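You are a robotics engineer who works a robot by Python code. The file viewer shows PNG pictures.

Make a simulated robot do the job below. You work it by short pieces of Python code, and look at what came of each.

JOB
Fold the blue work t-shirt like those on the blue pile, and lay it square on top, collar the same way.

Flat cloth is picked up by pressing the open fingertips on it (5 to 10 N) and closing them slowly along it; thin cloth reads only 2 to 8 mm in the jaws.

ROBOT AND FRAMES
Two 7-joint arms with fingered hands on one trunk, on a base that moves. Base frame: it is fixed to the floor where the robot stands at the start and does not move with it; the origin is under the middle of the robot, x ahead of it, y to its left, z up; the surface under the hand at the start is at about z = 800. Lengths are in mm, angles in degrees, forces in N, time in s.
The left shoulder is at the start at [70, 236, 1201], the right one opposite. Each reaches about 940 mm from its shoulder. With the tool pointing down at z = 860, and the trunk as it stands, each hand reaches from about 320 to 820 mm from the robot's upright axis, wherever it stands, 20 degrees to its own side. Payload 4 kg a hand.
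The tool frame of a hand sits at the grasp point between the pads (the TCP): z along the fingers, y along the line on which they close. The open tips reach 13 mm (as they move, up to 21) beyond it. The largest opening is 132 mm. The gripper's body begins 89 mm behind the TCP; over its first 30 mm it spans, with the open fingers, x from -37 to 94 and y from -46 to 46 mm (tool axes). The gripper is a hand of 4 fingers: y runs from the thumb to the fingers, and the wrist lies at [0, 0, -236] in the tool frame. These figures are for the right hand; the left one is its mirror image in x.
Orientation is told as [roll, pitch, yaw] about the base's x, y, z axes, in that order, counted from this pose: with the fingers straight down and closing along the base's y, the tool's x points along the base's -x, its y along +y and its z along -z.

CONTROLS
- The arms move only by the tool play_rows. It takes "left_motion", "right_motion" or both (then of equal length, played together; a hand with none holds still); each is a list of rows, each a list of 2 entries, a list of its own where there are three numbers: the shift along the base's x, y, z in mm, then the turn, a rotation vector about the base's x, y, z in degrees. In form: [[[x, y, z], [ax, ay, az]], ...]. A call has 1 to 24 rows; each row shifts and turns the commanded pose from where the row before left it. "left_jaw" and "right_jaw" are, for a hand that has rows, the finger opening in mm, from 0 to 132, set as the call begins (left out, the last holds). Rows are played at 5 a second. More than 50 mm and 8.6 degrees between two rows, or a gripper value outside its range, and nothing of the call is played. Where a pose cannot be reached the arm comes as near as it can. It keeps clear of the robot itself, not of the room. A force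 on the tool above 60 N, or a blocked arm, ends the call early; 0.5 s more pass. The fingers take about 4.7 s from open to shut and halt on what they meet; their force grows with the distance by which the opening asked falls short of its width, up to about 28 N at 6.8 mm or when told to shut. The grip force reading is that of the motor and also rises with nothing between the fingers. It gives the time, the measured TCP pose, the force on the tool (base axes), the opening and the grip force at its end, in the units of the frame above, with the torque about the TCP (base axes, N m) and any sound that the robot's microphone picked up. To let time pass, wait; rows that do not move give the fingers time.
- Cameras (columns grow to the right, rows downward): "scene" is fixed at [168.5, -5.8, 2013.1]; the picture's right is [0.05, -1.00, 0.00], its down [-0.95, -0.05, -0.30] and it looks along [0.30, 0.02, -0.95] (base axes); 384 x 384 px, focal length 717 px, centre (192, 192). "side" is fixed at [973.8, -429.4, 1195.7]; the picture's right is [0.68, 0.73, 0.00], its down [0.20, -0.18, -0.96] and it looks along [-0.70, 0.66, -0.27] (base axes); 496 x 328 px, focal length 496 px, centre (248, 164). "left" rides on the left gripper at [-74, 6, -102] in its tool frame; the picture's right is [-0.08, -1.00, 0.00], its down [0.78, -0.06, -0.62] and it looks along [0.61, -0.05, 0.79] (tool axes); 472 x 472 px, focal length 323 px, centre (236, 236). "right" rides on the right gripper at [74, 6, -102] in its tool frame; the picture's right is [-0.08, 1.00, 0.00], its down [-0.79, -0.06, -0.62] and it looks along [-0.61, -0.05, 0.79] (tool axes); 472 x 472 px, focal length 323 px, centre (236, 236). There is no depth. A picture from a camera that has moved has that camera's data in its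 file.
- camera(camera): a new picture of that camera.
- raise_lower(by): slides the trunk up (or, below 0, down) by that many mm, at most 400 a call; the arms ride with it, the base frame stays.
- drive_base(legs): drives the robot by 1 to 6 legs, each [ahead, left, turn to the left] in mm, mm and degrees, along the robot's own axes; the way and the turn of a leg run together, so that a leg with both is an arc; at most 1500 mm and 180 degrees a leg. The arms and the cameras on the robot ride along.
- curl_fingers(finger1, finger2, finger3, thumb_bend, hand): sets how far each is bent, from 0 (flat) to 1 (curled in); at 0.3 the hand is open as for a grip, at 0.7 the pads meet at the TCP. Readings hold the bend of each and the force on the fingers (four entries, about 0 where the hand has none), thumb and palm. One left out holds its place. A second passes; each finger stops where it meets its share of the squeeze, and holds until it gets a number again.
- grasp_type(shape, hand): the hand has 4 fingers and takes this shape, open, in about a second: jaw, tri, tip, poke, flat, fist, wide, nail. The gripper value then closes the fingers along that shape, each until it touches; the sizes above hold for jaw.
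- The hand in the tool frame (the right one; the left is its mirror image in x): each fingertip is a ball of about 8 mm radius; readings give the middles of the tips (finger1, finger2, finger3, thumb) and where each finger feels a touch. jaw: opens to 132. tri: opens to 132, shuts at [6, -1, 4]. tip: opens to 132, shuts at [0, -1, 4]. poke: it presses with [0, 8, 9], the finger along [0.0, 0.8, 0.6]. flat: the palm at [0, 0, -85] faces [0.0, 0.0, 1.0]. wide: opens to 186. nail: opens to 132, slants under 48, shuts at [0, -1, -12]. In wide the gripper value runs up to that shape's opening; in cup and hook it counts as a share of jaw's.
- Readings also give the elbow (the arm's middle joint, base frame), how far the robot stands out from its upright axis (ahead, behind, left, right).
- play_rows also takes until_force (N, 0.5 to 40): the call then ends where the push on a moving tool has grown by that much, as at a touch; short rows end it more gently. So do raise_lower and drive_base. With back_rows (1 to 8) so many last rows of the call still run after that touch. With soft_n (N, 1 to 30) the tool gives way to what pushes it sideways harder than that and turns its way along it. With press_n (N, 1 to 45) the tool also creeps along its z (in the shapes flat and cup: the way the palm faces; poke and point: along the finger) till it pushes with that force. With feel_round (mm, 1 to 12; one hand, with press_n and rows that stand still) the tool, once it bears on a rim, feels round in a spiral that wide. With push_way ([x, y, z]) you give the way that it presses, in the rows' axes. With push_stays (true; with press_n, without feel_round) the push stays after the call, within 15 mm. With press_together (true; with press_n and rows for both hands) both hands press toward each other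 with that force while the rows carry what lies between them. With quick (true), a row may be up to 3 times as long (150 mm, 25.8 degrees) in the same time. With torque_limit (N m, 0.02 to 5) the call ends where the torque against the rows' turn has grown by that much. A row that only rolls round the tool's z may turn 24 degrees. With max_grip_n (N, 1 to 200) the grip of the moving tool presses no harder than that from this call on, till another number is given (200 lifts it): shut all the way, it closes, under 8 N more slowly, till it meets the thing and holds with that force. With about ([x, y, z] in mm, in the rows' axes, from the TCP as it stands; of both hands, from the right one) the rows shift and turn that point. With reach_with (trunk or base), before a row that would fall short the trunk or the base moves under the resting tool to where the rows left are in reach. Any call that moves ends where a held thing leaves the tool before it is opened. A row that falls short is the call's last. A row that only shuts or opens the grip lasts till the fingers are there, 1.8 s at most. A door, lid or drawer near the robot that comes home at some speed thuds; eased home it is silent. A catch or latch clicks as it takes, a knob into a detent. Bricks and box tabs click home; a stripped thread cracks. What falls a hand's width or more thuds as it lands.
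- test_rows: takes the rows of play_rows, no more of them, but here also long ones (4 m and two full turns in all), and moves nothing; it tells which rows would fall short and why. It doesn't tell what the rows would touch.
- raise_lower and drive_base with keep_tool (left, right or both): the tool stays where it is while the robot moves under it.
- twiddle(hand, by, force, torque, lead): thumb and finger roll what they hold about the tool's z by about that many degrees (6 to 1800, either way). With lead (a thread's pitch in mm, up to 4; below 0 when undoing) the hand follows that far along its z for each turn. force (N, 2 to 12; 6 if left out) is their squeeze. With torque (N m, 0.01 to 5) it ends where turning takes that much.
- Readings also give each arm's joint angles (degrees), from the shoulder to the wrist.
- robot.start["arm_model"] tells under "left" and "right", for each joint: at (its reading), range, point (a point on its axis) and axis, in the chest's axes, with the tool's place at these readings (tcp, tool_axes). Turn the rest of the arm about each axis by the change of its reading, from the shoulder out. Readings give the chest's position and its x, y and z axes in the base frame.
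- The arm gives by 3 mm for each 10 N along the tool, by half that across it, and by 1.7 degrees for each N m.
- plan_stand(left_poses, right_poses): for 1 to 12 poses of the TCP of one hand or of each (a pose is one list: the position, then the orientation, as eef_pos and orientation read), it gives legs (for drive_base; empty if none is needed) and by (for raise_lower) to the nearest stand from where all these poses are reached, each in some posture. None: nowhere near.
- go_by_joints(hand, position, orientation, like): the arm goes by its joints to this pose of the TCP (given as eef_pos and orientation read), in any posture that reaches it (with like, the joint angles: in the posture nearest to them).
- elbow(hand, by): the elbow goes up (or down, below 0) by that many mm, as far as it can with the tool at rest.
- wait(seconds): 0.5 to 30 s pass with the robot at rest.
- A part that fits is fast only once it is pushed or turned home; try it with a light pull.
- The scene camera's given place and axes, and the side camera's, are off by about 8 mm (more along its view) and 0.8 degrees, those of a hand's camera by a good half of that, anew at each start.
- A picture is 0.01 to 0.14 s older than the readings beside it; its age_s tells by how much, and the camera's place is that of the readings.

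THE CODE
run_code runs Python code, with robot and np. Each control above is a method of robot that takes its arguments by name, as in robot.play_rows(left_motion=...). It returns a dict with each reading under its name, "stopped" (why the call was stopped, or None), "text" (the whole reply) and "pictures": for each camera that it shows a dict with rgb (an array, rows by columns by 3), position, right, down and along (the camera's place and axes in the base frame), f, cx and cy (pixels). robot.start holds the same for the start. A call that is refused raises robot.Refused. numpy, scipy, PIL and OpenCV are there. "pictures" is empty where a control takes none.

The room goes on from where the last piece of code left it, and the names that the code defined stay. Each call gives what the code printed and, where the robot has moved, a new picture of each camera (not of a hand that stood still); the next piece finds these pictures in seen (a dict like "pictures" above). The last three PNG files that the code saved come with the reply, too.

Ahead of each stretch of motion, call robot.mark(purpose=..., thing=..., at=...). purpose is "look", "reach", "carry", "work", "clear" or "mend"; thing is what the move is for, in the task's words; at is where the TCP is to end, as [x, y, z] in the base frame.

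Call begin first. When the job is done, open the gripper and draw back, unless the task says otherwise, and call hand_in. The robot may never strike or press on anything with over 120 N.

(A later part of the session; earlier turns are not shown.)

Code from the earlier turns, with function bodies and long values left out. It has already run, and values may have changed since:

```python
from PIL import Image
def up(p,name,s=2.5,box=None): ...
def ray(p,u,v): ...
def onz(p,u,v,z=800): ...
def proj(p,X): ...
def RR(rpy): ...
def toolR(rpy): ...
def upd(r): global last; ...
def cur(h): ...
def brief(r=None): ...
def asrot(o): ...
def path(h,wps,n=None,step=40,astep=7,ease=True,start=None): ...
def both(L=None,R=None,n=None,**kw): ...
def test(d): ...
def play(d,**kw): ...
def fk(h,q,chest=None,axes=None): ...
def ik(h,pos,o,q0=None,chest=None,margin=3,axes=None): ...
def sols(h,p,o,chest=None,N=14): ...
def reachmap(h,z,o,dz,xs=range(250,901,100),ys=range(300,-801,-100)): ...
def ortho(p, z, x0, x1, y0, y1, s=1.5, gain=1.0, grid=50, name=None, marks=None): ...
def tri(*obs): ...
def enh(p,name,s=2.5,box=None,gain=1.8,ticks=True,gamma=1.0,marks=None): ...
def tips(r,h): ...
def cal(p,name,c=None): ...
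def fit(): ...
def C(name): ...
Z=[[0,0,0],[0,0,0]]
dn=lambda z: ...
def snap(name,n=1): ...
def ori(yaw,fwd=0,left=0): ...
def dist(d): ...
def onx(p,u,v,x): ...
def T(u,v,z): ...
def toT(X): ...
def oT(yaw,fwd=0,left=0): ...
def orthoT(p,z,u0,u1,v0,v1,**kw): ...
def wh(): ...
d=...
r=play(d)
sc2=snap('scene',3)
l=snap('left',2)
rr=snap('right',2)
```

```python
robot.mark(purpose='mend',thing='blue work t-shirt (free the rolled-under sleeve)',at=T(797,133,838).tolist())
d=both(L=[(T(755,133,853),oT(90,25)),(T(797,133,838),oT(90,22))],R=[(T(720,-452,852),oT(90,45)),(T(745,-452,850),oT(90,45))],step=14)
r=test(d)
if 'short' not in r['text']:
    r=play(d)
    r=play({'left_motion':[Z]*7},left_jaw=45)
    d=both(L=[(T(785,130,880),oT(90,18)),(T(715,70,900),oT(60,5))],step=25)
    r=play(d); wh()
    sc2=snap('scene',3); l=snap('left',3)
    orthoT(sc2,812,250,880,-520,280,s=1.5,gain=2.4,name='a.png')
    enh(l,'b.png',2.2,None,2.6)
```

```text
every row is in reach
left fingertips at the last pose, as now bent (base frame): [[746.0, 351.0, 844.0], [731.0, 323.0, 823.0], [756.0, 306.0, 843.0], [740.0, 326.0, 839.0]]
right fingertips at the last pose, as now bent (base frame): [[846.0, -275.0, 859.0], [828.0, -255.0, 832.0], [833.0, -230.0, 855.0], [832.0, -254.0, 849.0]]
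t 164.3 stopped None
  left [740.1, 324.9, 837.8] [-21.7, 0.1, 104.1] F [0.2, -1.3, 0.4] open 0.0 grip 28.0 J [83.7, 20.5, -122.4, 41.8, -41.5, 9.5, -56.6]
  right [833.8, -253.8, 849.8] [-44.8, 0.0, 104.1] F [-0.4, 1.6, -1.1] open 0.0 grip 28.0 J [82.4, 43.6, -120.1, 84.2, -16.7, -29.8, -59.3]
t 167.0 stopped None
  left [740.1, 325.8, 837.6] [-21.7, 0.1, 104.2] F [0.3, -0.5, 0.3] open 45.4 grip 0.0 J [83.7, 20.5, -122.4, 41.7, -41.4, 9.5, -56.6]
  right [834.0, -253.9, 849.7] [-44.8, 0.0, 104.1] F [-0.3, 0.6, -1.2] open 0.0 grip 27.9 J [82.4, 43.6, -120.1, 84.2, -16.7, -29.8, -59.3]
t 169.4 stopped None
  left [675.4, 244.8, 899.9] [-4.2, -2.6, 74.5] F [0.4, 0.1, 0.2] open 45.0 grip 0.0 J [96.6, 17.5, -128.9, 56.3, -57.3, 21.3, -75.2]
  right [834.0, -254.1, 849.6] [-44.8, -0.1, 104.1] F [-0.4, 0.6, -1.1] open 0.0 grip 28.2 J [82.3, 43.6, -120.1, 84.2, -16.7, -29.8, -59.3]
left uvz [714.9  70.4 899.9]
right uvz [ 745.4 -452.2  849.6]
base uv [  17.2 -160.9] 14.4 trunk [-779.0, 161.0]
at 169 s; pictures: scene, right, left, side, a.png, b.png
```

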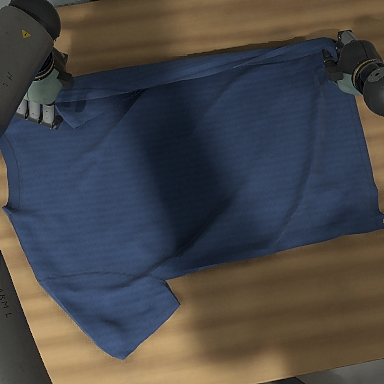

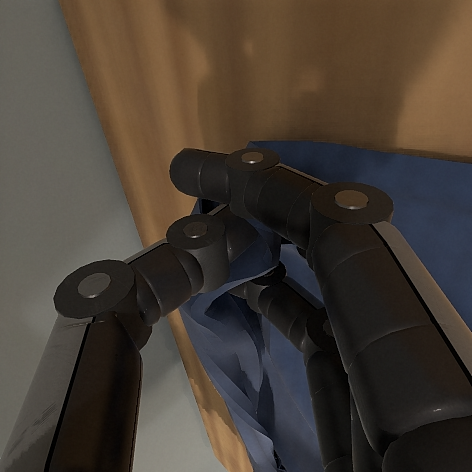

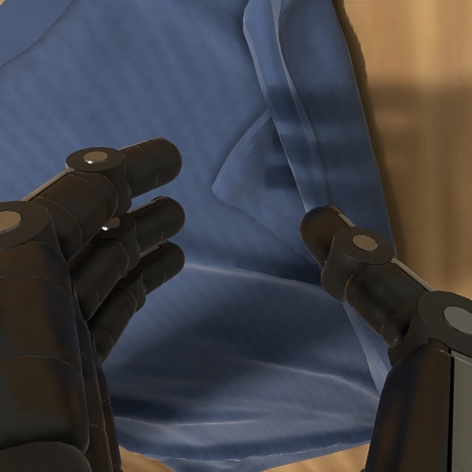

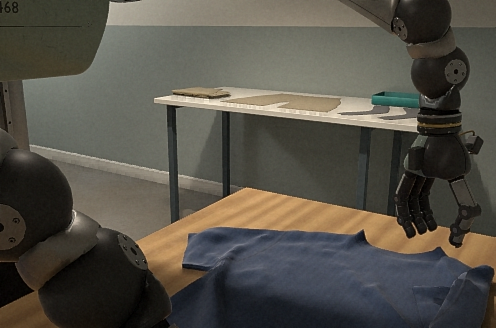

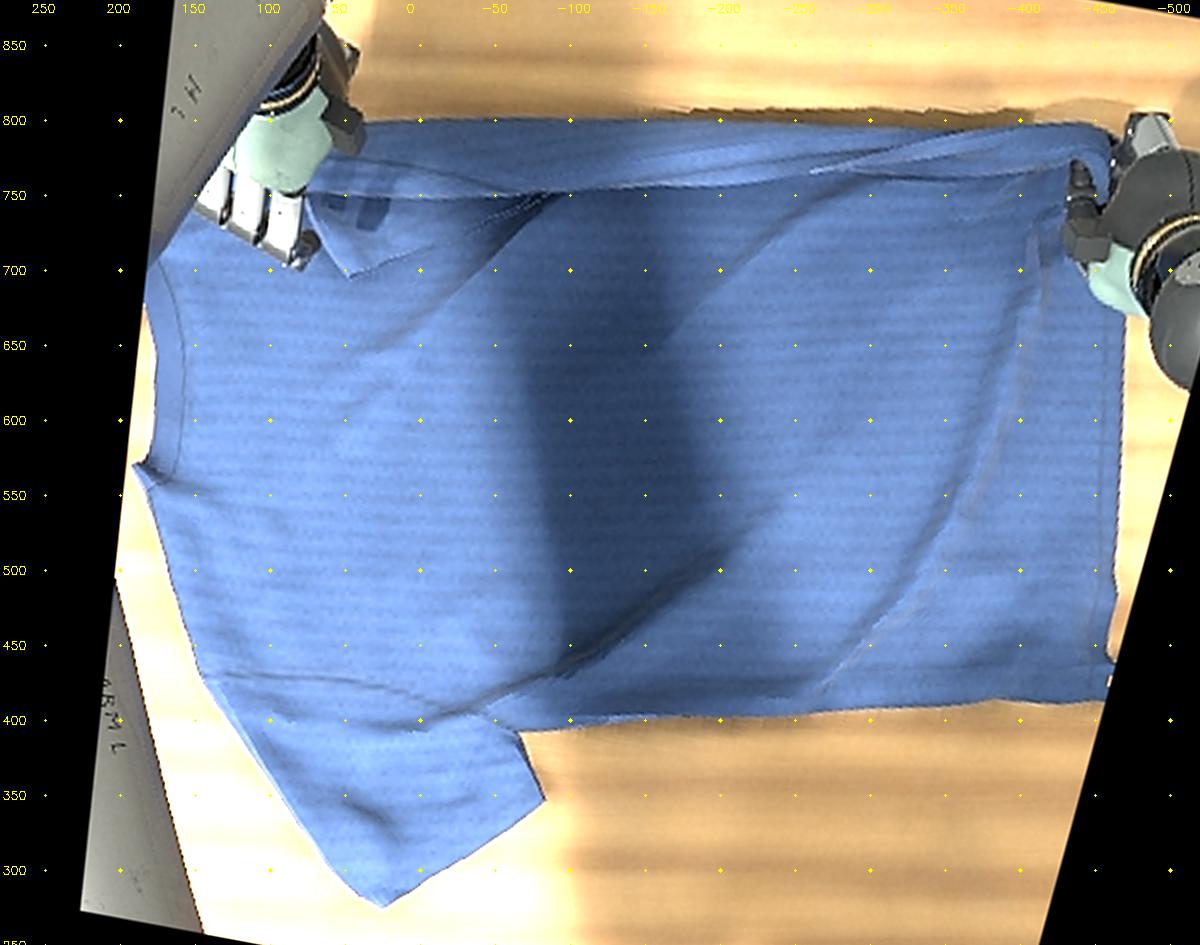

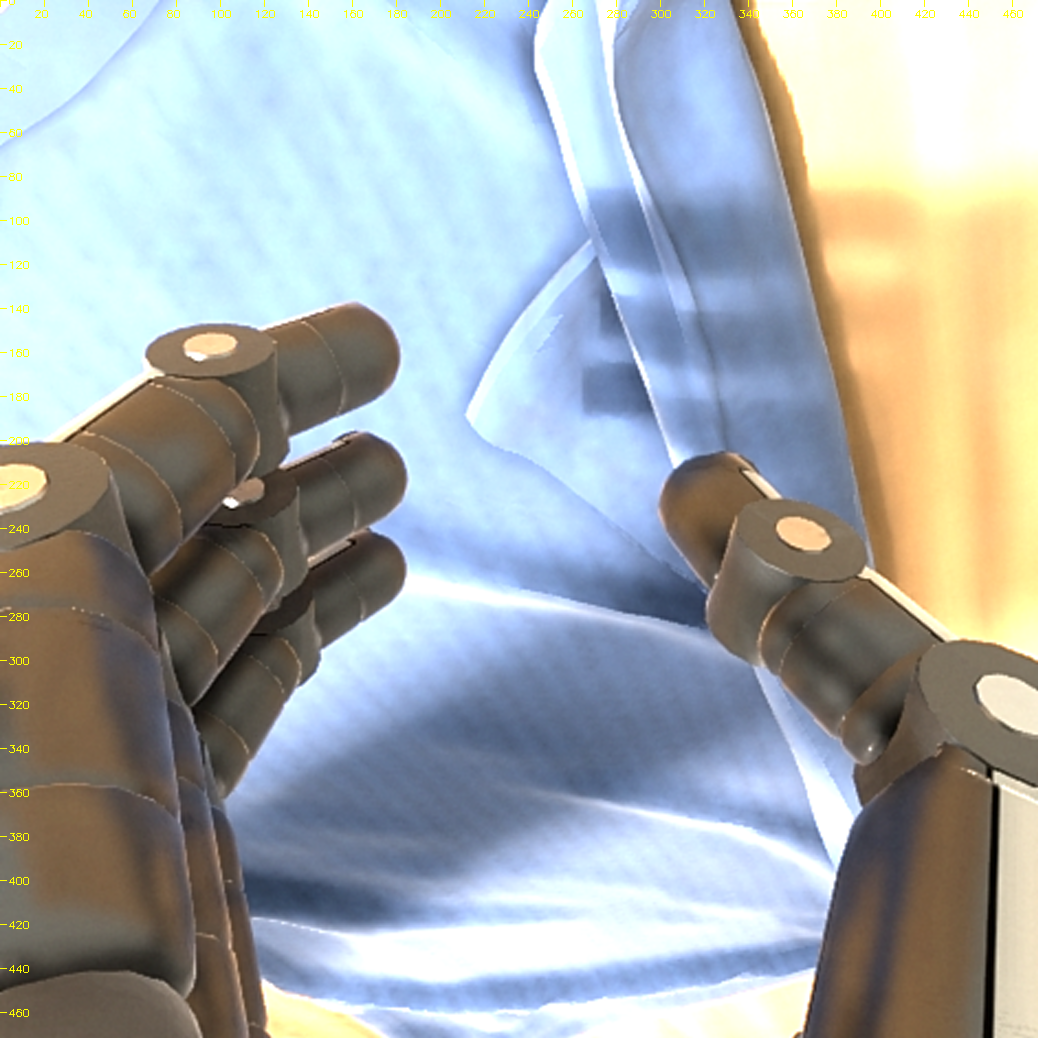

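```python
print(toT(tri((l,212,189),(sc2,*proj(sc2,T(695,46,812))))[0]), toT(onz(l,212,189,810)), toT(onz(l,268,109,812)))
d=both(L=[(T(720,53,850),oT(33,2)),(T(719,51,827),oT(31,2))],step=20)
r=test(d)
if 'short' not in r['text']:
    robot.mark(purpose='reach',thing='blue work t-shirt (far sleeve end)',at=T(719,51,819).tolist())
    r=play(d,left_jaw=40)
    r=play({'left_motion':[dn(-2)]*7},until_force=1.5); wh()
    l=snap('left',2); enh(l,'a.png',2.2,None,2.2)
```

```text
[693.7  46.2 814.1] [692.4  44.7 810. ] [745.4  76.3 812. ]
every row is in reach
left fingertips at the last pose, as now bent (base frame): [[678.0, 264.0, 821.0], [663.0, 247.0, 821.0], [646.0, 231.0, 820.0], [707.0, 203.0, 825.0]]
t 172.2 stopped None
  left [684.0, 226.5, 827.3] [-0.9, -1.4, 45.2] F [0.0, -0.3, 0.4] open 39.1 grip 0.1 J [84.1, 6.3, -131.0, 33.1, -57.3, 28.8, -110.8]
  right [834.0, -254.2, 849.6] [-44.8, -0.1, 104.1] F [-0.4, 0.5, -1.2] open 0.0 grip 28.1 J [82.2, 43.5, -120.2, 84.1, -16.5, -29.8, -59.4]
t 174.4 stopped stopped in row 7 (left hand): the force on the tool changed by as much as was asked; the commanded pose now lies on the row's line, as far along as the tool got
  left [684.2, 226.4, 816.0] [-0.9, -1.3, 45.2] F [-0.2, 0.0, 1.0] open 39.7 grip 0.1 J [82.4, 4.8, -132.7, 29.9, -56.0, 30.6, -110.8]
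  right [834.0, -254.1, 849.4] [-44.8, -0.1, 104.1] F [-0.5, 0.6, -1.0] open 0.0 grip 27.7 J [82.2, 43.5, -120.2, 84.0, -16.5, -29.8, -59.4]
left uvz [718.9  50.4 816. ]
right uvz [ 745.4 -452.2  849.4]
base uv [  17.2 -160.9] 14.4 trunk [-779.0, 161.0]
at 175 s; pictures: scene, left, side, a.png
```

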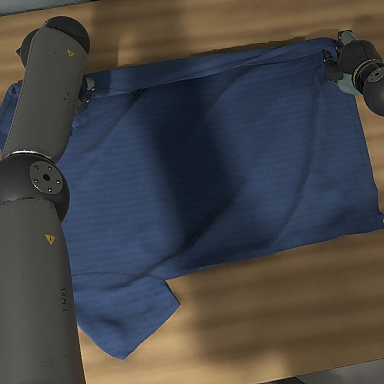

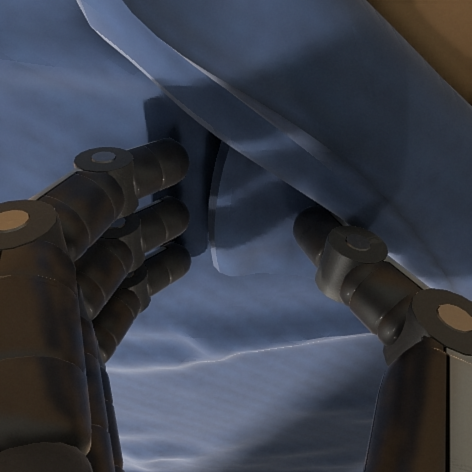

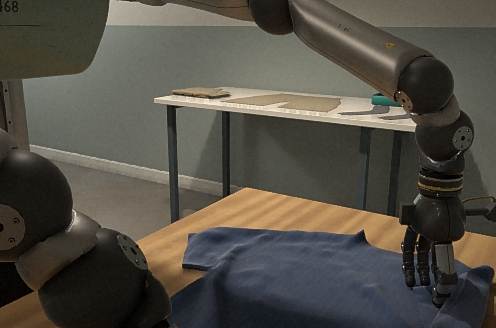

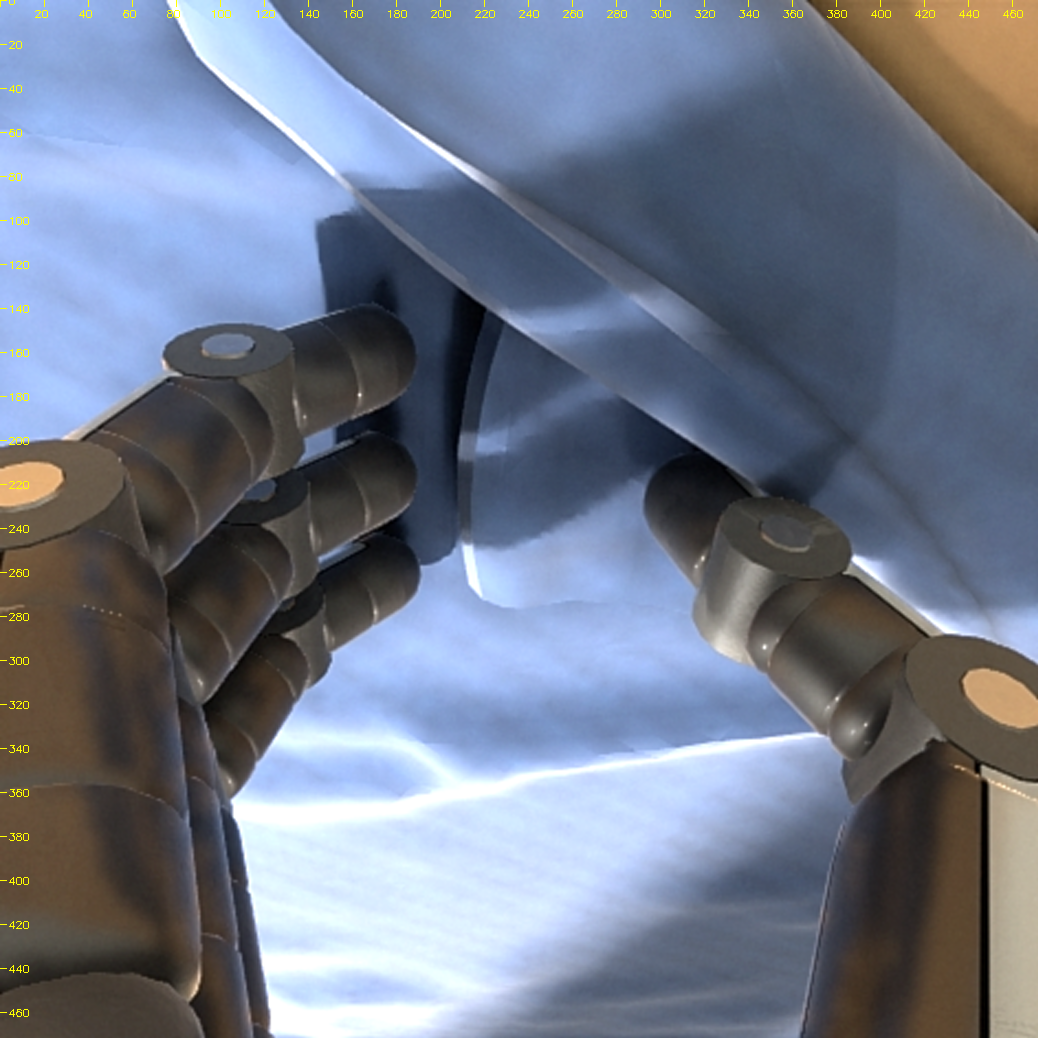

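```python
r=play({'left_motion':[dn(3)]+[Z]*10},left_jaw=0)
print(r['left_fingertips'])
robot.mark(purpose='work',thing='blue work t-shirt (fold the far sleeve in)',at=T(690,50,850).tolist())
d=both(L=[(T(690,50,850),oT(31,2))],step=10)
r=play(d); wh()
```

```text
t 177.5 stopped None
  left [684.2, 227.0, 819.1] [-0.9, -1.3, 45.2] F [0.3, -0.7, 0.5] open 0.0 grip 28.2 J [82.9, 5.3, -132.2, 30.9, -56.3, 30.0, -110.8]
  right [834.0, -254.2, 849.5] [-44.8, -0.1, 104.1] F [-0.5, 0.5, -1.1] open 0.0 grip 27.9 J [82.2, 43.5, -120.2, 84.0, -16.5, -29.8, -59.4]
[[-23.6, -9.8, 0.7], [-0.1, 11.4, 8.2], [23.5, -5.1, 0.0], [-0.6, -4.5, 2.8]]
t 180.1 stopped None
  left [655.5, 218.3, 849.7] [-1.1, -1.7, 45.1] F [0.3, -0.4, 0.4] open 0.0 grip 28.1 J [89.7, 16.3, -123.7, 54.3, -59.4, 17.3, -105.8]
  right [834.0, -254.0, 849.6] [-44.8, -0.1, 104.1] F [-0.5, 0.4, -1.2] open 0.0 grip 28.0 J [82.2, 43.5, -120.2, 84.0, -16.5, -29.8, -59.4]
left uvz [689.1  49.6 849.7]
right uvz [ 745.4 -452.1  849.6]
base uv [  17.2 -160.9] 14.4 trunk [-779.0, 161.0]
at 180 s; pictures: scene, left, side
```

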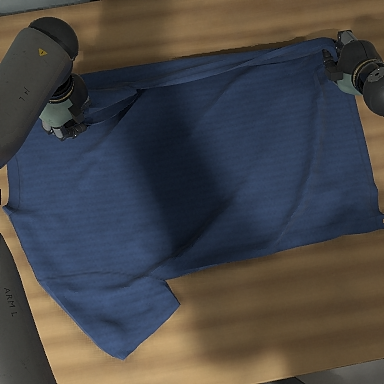

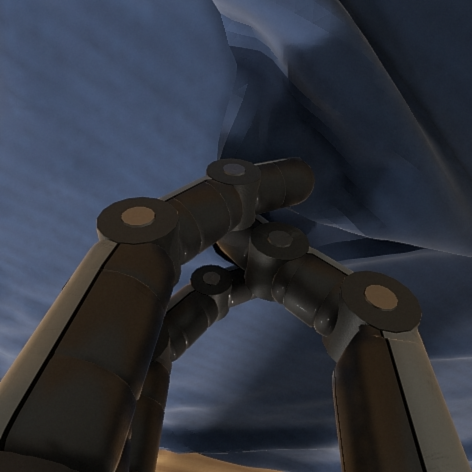

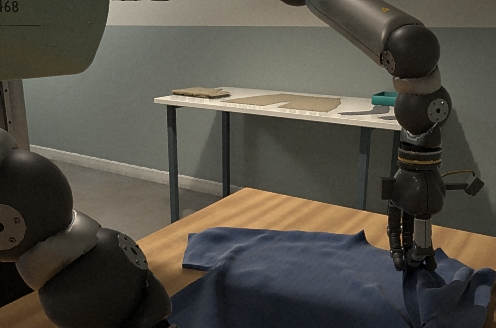

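```python
robot.mark(purpose='work',thing='blue work t-shirt (fold the far sleeve in)',at=T(598,42,838).tolist())
d=both(L=[(T(640,45,850),oT(31,2)),(T(600,42,838),oT(31,2))],R=[(T(730,-452,848),oT(90,45)),(T(715,-452,843),oT(90,45))],step=12)
r=play(d); wh()
sc2=snap('scene',3); l=snap('left',2)
orthoT(sc2,816,250,880,-520,280,s=1.5,gain=2.4,name='a.png')
enh(l,'b.png',2.2,None,2.4)
```

```text
t 182.5 stopped None
  left [571.0, 189.2, 837.6] [-1.1, -1.7, 45.6] F [0.0, -0.2, 0.3] open 0.0 grip 28.2 J [90.8, 28.4, -120.0, 82.2, -59.3, 2.7, -93.9]
  right [804.4, -261.3, 842.9] [-44.8, 0.0, 104.1] F [-0.2, 0.5, -1.1] open 0.0 grip 27.8 J [81.6, 46.6, -121.1, 89.9, -14.5, -33.5, -60.4]
left uvz [600.   42.3 837.6]
right uvz [ 714.9 -451.9  842.9]
base uv [  17.2 -160.9] 14.4 trunk [-779.0, 161.0]
at 183 s; pictures: scene, right, left, side, a.png, b.png
```

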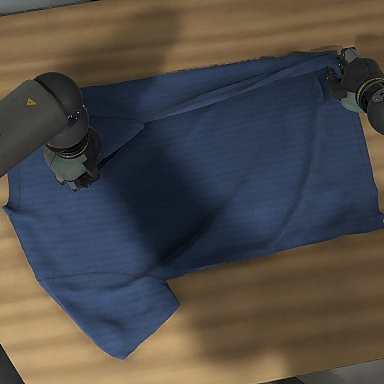

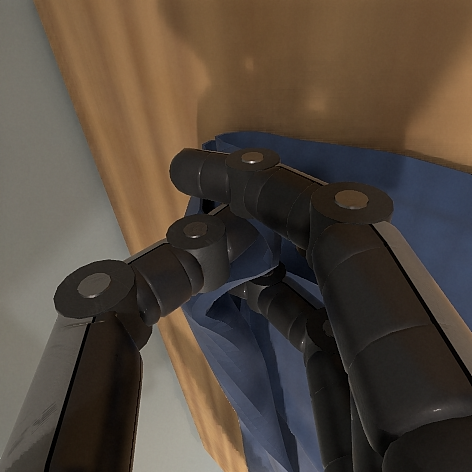

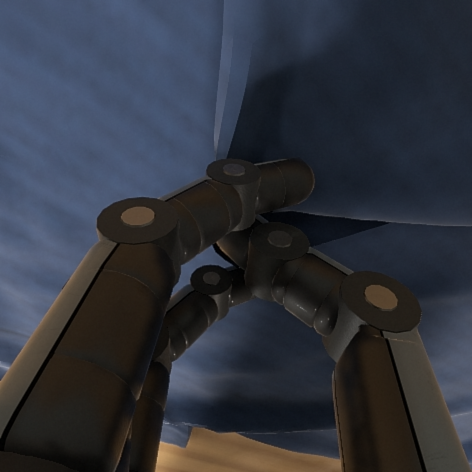

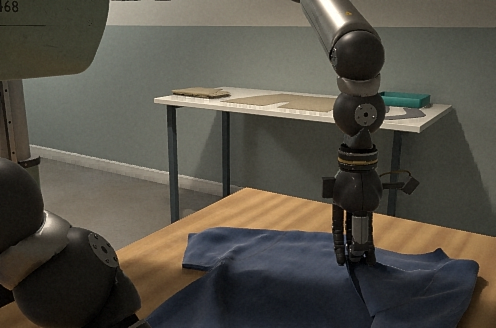

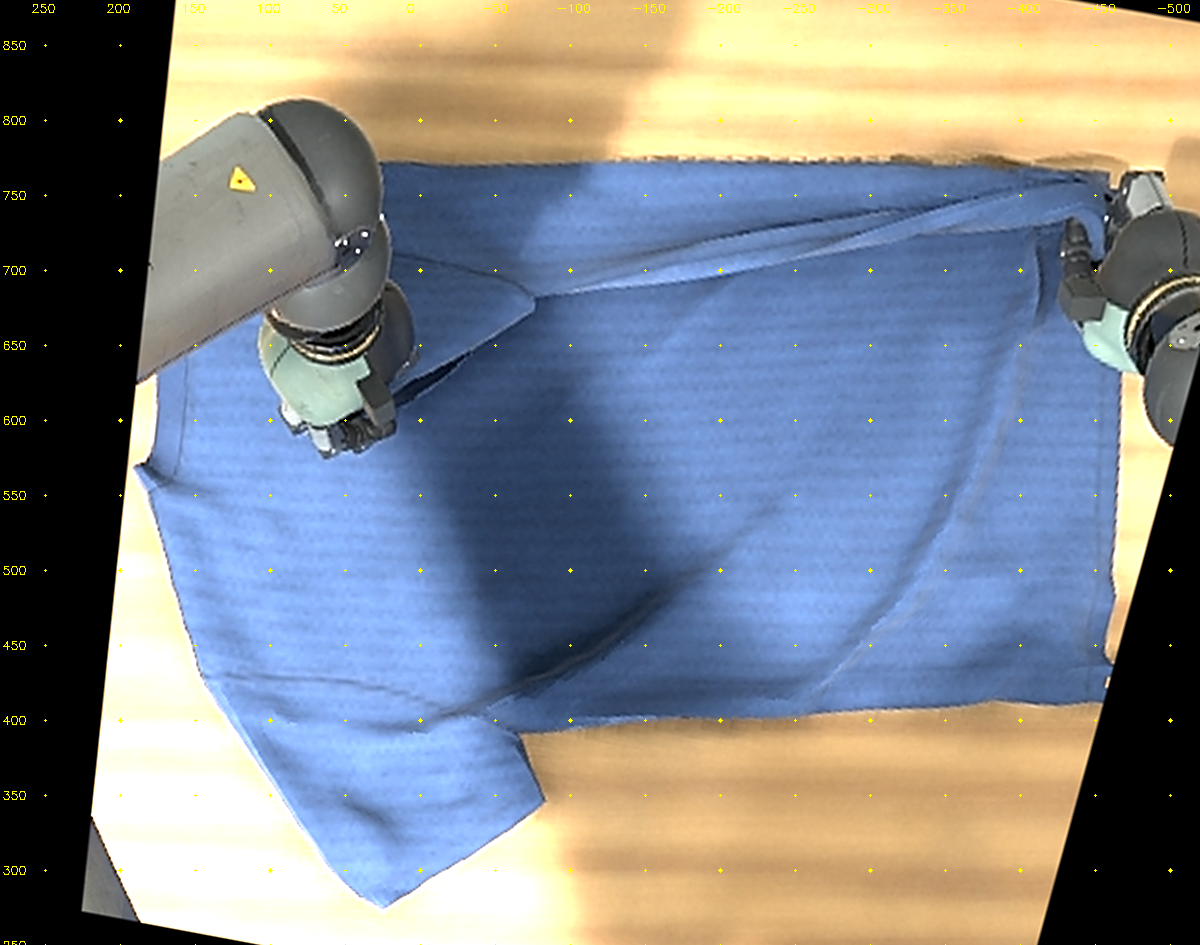

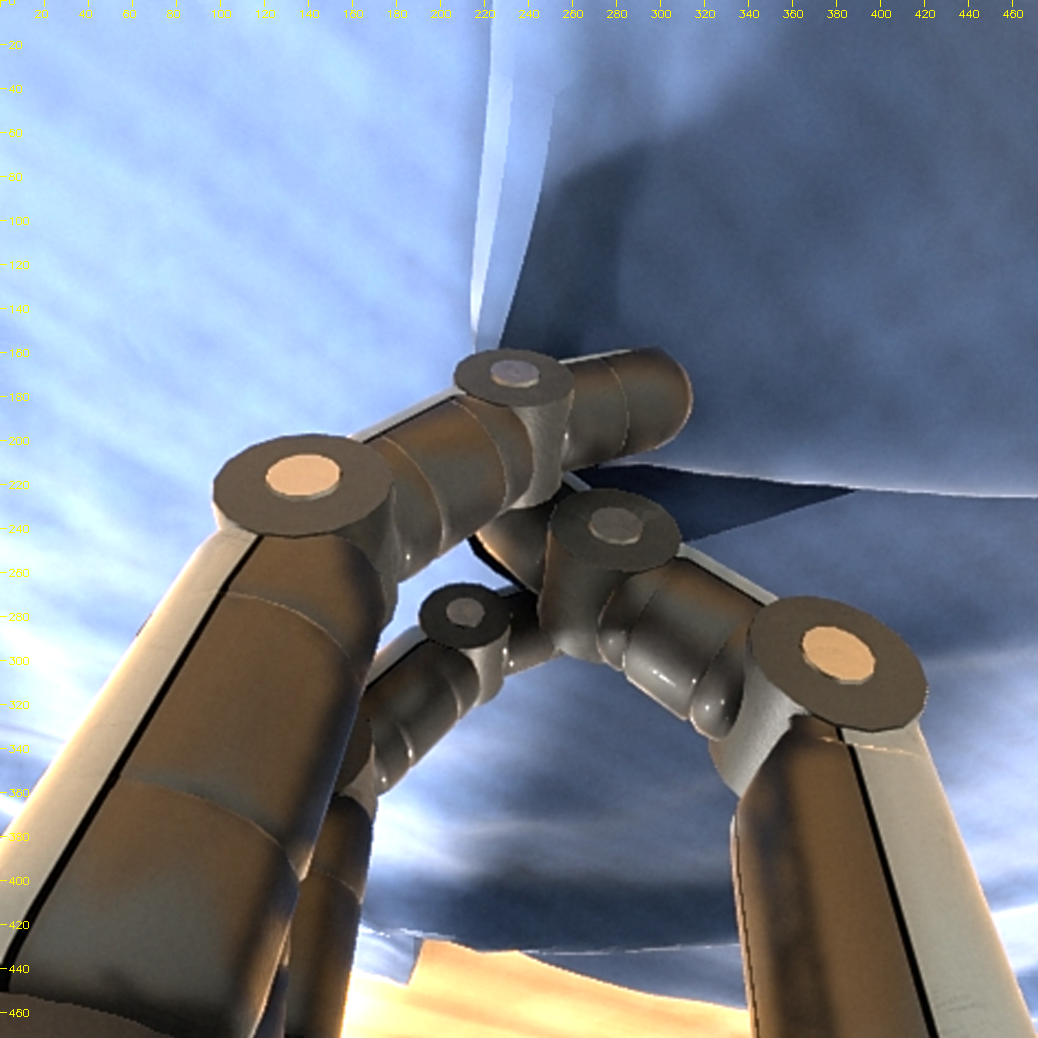

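```python
d=both(L=[(T(596,42,828),None)],R=[(T(700,-453,840),None)],step=6)
r=play(d)
robot.mark(purpose='clear',thing='blue work t-shirt',at=T(560,42,900).tolist())
r=play({'left_motion':[Z]*6,'right_motion':[Z]*6},left_jaw=36,right_jaw=36)
d=both(L=[(T(592,42,850),None),(T(560,45,905),oT(35,0))],R=[(T(655,-455,850),oT(90,45)),(T(590,-460,905),oT(90,30))],step=18)
r=play(d); wh()
sc2=snap('scene',3); rr=snap('right',2)
orthoT(sc2,812,250,880,-520,280,s=1.5,gain=2.4,name='a.png')
orthoT(rr,808,380,820,-560,-200,s=2.4,gain=2.4,name='b.png')
```

```text
t 183.9 stopped None
  left [566.9, 187.7, 828.4] [-1.1, -1.7, 45.6] F [0.1, -0.3, 0.5] open 0.0 grip 28.5 J [89.8, 28.4, -120.2, 82.2, -58.5, 1.9, -93.8]
  right [790.5, -265.6, 840.4] [-44.8, -0.1, 104.1] F [-0.3, 0.7, -1.0] open 0.0 grip 27.9 J [81.4, 48.2, -121.7, 92.7, -13.4, -35.2, -61.1]
t 185.9 stopped None
  left [566.9, 187.7, 828.7] [-1.1, -1.7, 45.6] F [-0.2, -0.1, 0.4] open 36.7 grip 0.1 J [89.9, 28.4, -120.2, 82.2, -58.6, 2.0, -93.8]
  right [790.6, -265.8, 840.4] [-44.8, 0.0, 104.1] F [-0.4, 0.3, -1.0] open 36.7 grip 0.0 J [81.3, 48.2, -121.7, 92.6, -13.4, -35.2, -61.2]
t 188.5 stopped None
  left [531.4, 181.4, 904.7] [-0.2, -0.4, 49.2] F [-0.2, 0.1, 0.3] open 36.7 grip 0.0 J [97.5, 34.7, -116.2, 95.8, -67.3, 3.4, -84.7]
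  right [685.1, -300.4, 905.5] [-30.2, 0.1, 104.4] F [-0.6, 0.3, -1.0] open 36.7 grip 0.1 J [94.1, 59.6, -118.2, 114.0, -45.4, -31.0, -45.1]
left uvz [559.7  44.5 904.7]
right uvz [ 589.7 -460.3  905.5]
base uv [  17.2 -160.9] 14.4 trunk [-779.0, 161.0]
at 189 s; pictures: scene, right, left, side, a.png, b.png
```

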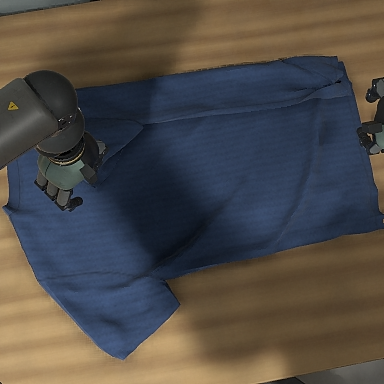

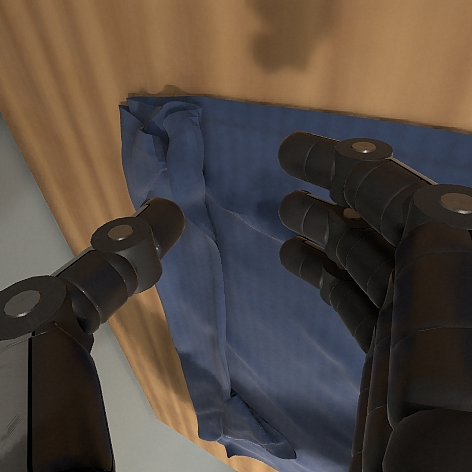

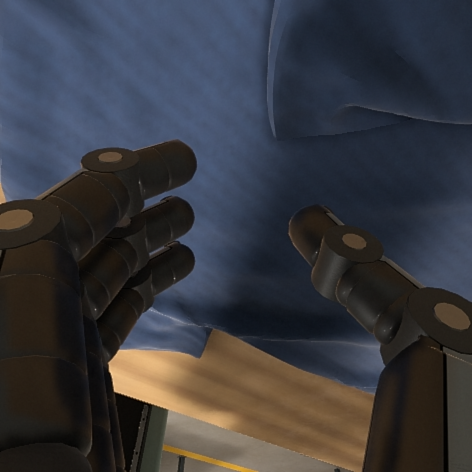

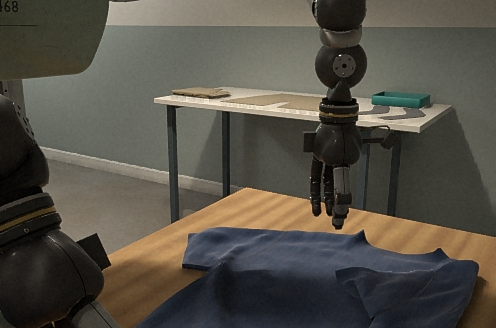

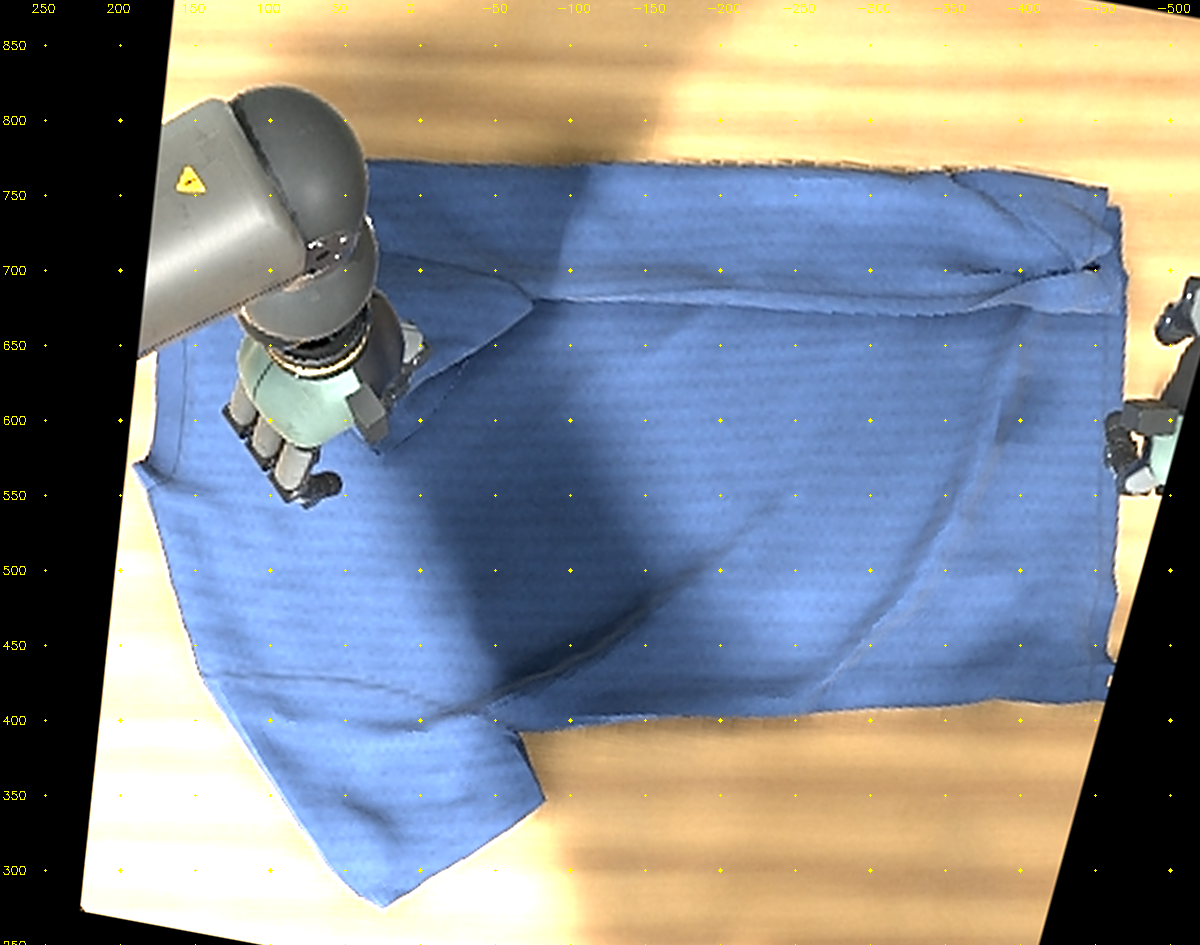

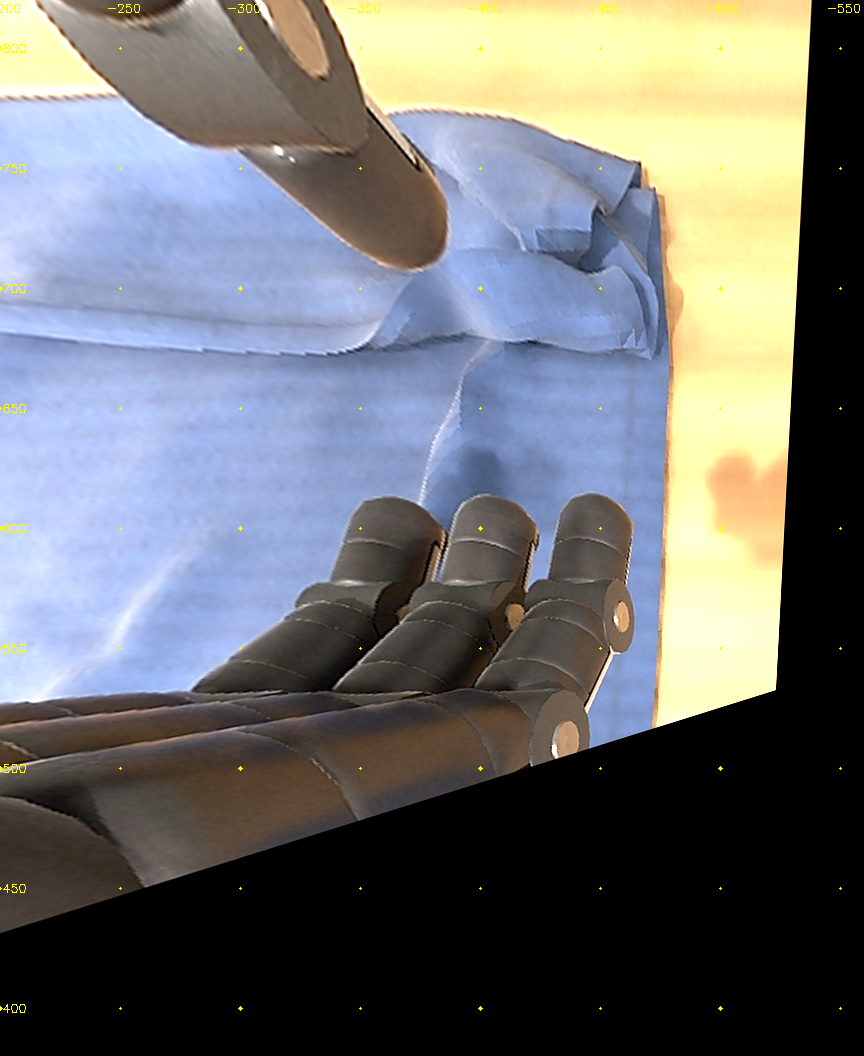

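```python
d=both(L=[(T(330,42,900),oT(44)),(T(296,41,870),oT(45))],R=[(T(450,-450,900),oT(90,3)),(T(422,-447,872),oT(90))],step=30)
r=test(d)
if 'short' not in r['text']:
    robot.mark(purpose='reach',thing='blue work t-shirt (near sleeve end and hem corner)',at=T(296,41,815).tolist())
    r=play(d,left_jaw=42,right_jaw=45); wh()
    sc2=snap('scene',3); rr=snap('right',2); l=snap('left',2)
    orthoT(sc2,812,250,880,-520,280,s=1.5,gain=2.4,name='a.png')
    a=enh(rr,None,1.6,(60,0,420,400),2.4,marks=[T(422,-447,804)]); b=enh(l,None,1.6,(60,0,420,400),2.4,marks=[T(296,41,804)])
    Image.fromarray(np.hstack([b,a])).save('b.png')
```

```text
every row is in reach
left fingertips at the last pose, as now bent (base frame): [[267.0, 146.0, 865.0], [255.0, 126.0, 865.0], [243.0, 107.0, 865.0], [301.0, 99.0, 866.0]]
right fingertips at the last pose, as now bent (base frame): [[499.0, -357.0, 866.0], [494.0, -335.0, 866.0], [488.0, -313.0, 866.0], [546.0, -322.0, 868.0]]
t 191.9 stopped None
  left [277.4, 113.5, 869.3] [0.2, 0.1, 59.3] F [0.0, -0.2, 0.6] open 42.0 grip 0.0 J [89.0, 45.1, -121.5, 141.6, -69.2, -25.1, -43.0]
  right [519.3, -329.0, 871.7] [-0.2, -0.2, 104.3] F [-0.8, 0.4, -1.4] open 44.6 grip 0.1 J [94.8, 57.4, -120.1, 121.3, -65.7, -11.2, -29.2]
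left uvz [296.8  41.5 869.3]
right uvz [ 421.9 -447.1  871.7]
base uv [  17.2 -160.9] 14.4 trunk [-779.0, 161.0]
at 192 s; pictures: scene, right, left, side, a.png, b.png
```

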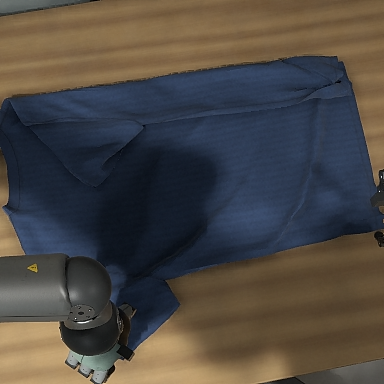

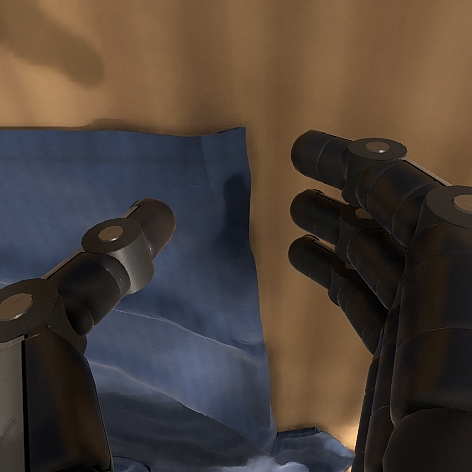

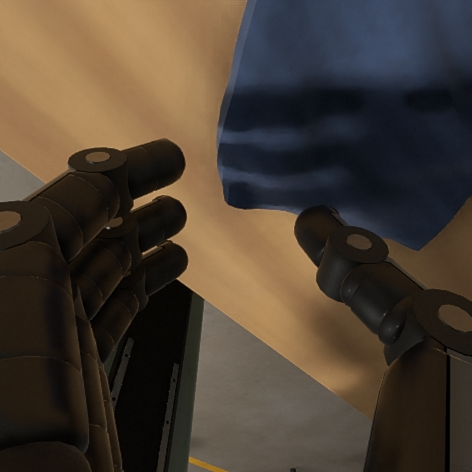

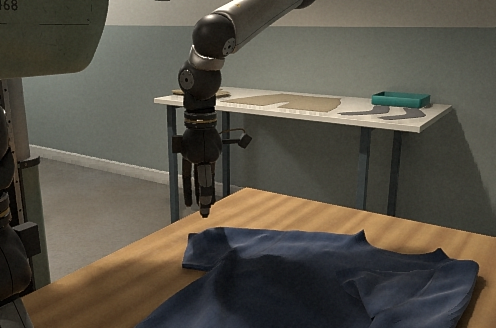

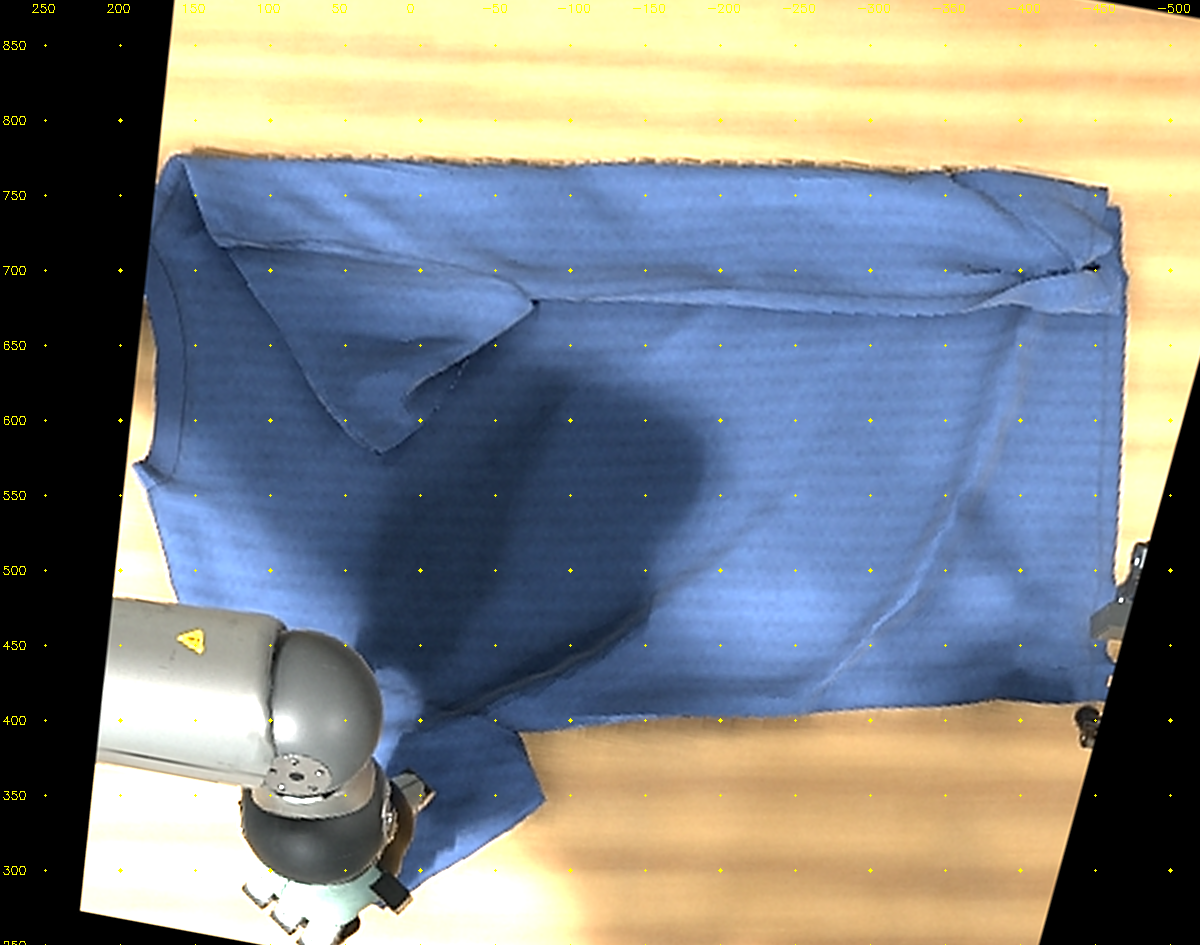

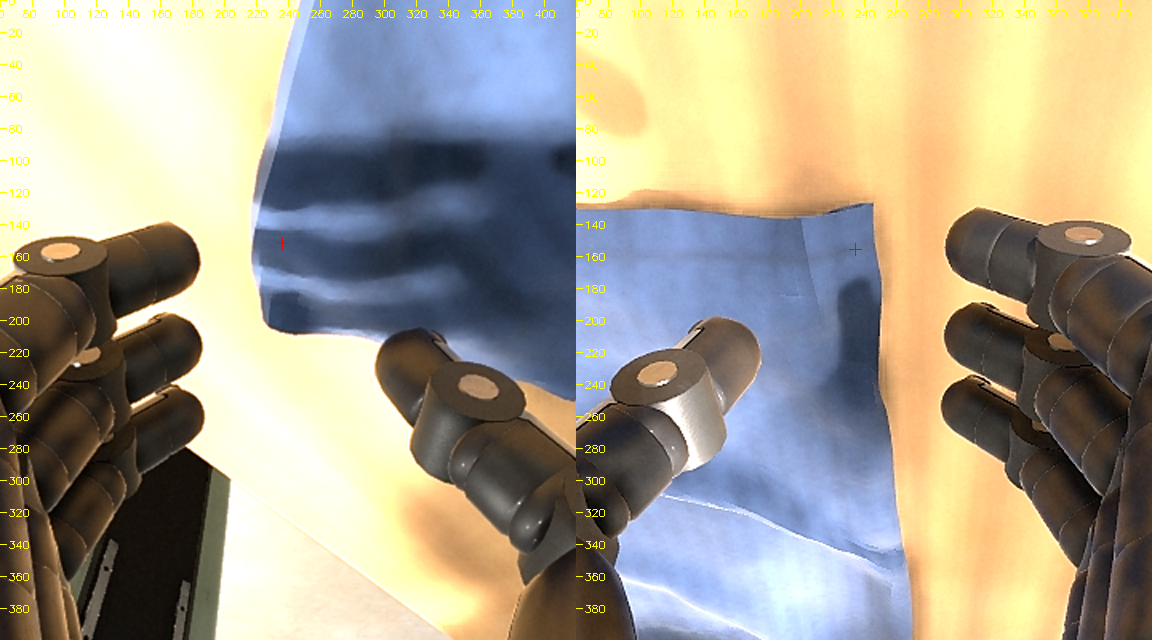

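```python
d=both(L=[(T(295,40,821),oT(45))],R=[(T(424,-443,822),oT(90))],step=14)
r=test(d)
if 'short' not in r['text']:
    r=play(d)
    r=play({'left_motion':[Z]*5,'right_motion':[Z]*5},press_n=4)
    r=play({'left_motion':[Z]*9,'right_motion':[Z]*9},left_jaw=0,right_jaw=0,press_n=5); wh()
    print(r['left_fingertips'],r['right_fingertips'])
```

```text
every row is in reach
left fingertips at the last pose, as now bent (base frame): [[263.0, 146.0, 816.0], [251.0, 126.0, 815.0], [239.0, 106.0, 816.0], [302.0, 96.0, 817.0]]
right fingertips at the last pose, as now bent (base frame): [[497.0, -354.0, 817.0], [490.0, -332.0, 817.0], [485.0, -309.0, 817.0], [551.0, -316.0, 818.0]]
t 193.6 stopped None
  left [276.1, 111.3, 821.9] [0.2, 0.1, 59.3] F [-0.4, -0.3, 0.6] open 42.0 grip 0.0 J [81.6, 44.1, -123.3, 135.0, -64.3, -31.1, -49.7]
  right [520.2, -324.5, 821.7] [-0.1, -0.1, 104.3] F [-0.6, 0.5, -0.7] open 44.6 grip 0.0 J [88.0, 54.2, -121.2, 115.6, -60.0, -14.8, -32.2]
t 194.8 stopped None
  left [275.8, 111.2, 816.8] [0.2, 0.2, 59.3] F [0.3, -0.3, 0.8] open 42.0 grip 0.1 J [80.9, 44.1, -123.5, 134.3, -63.7, -31.7, -50.5]
  right [520.0, -324.4, 815.1] [-0.2, -0.1, 104.3] F [-0.7, 0.6, 1.4] open 44.5 grip 0.0 J [87.1, 53.9, -121.3, 114.8, -59.2, -15.3, -32.8]
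t 199.6 stopped None
  left [276.4, 111.5, 816.5] [0.0, 0.1, 59.3] F [2.0, -1.3, 5.2] open 0.0 grip 28.4 J [80.8, 44.2, -123.4, 134.1, -63.6, -31.7, -50.8]
  right [520.8, -324.1, 814.8] [-0.2, -0.2, 104.4] F [-0.4, 1.4, 5.4] open 0.0 grip 27.7 J [86.9, 53.8, -121.2, 114.5, -59.1, -15.2, -33.0]
left uvz [295.4  39.8 816.5]
right uvz [ 424.6 -442.7  814.8]
base uv [  17.2 -160.9] 14.4 trunk [-779.0, 161.0]
[[-23.2, -8.6, -0.7], [-0.3, 9.6, 7.6], [23.2, -13.8, -2.3], [-0.2, -4.2, 0.5]] [[23.5, -12.9, -2.0], [0.4, 8.9, 6.1], [-23.1, -10.9, -0.2], [-0.2, -7.0, 2.4]]
at 200 s; pictures: scene, right, left, side
```

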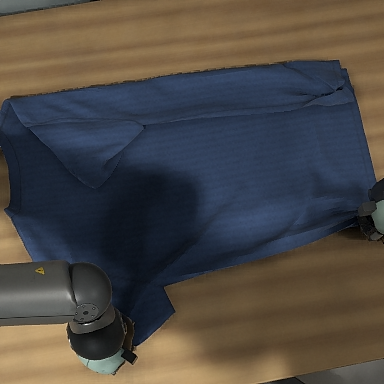

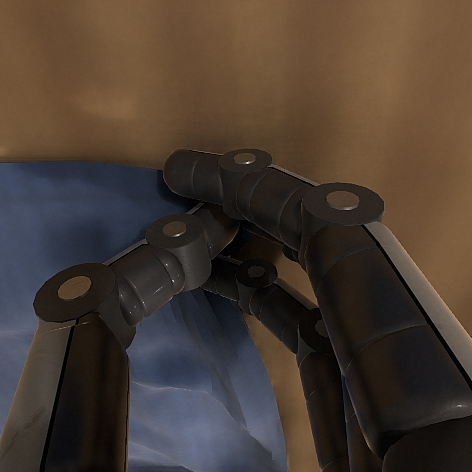

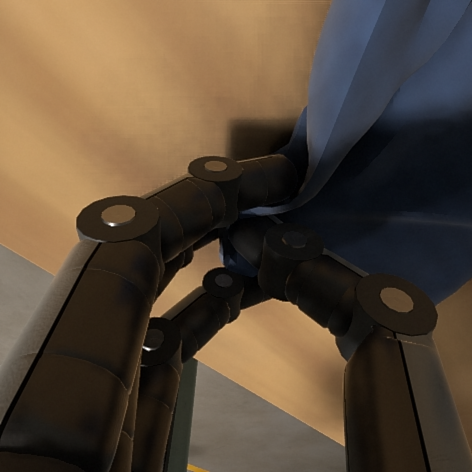

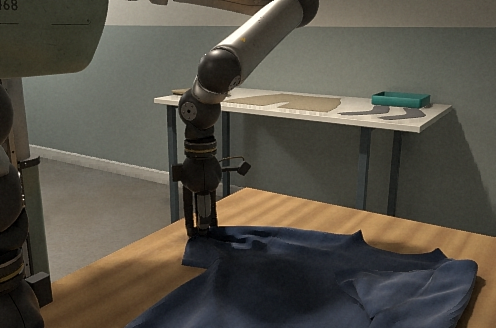

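```python
robot.mark(purpose='work',thing='blue work t-shirt (fold the near side in)',at=T(660,44,840).tolist())
d=both(L=[(T(310,43,850),oT(50)),(T(400,46,885),oT(70)),(T(500,47,890),oT(95)),(T(590,46,868),oT(122)),(T(648,45,848),oT(138))],
       R=[(T(430,-452,838),oT(90)),(T(460,-457,856),oT(90,-6)),(T(492,-457,862),oT(90,-15)),(T(525,-456,856),oT(90,-24)),(T(545,-455,848),oT(90,-28))],step=20)
r=test(d)
if 'short' not in r['text']:
    r=play(d); wh()
    sc2=snap('scene',3); rr=snap('right',2); l=snap('left',2)
    orthoT(sc2,814,350,850,-520,280,s=1.5,gain=2.4,name='a.png')
    a=enh(rr,None,1.3,None,2.4); b=enh(l,None,1.3,None,2.4)
    Image.fromarray(np.hstack([b,a])).save('b.png')
```

```text
every row is in reach
left fingertips at the last pose, as now bent (base frame): [[600.0, 222.0, 848.0], [611.0, 195.0, 839.0], [643.0, 205.0, 849.0], [618.0, 207.0, 847.0]]
right fingertips at the last pose, as now bent (base frame): [[657.0, -326.0, 841.0], [629.0, -309.0, 844.0], [644.0, -282.0, 841.0], [645.0, -305.0, 840.0]]
t 205.2 stopped None
  left [616.1, 203.5, 846.2] [0.0, -0.1, 152.3] F [0.2, -0.8, 0.6] open 0.0 grip 27.7 J [84.4, 23.1, -108.2, 62.6, -69.3, 4.4, -0.8]
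  right [639.7, -307.1, 846.0] [28.0, 0.3, 104.4] F [-1.0, 0.8, -0.6] open 0.0 grip 27.6 J [88.2, 16.7, -136.8, 49.9, -77.0, 43.3, -62.2]
left uvz [647.3  45.  846.2]
right uvz [ 544.  -455.6  846. ]
base uv [  17.2 -160.9] 14.4 trunk [-779.0, 161.0]
at 205 s; pictures: scene, right, left, side, a.png, b.png
```

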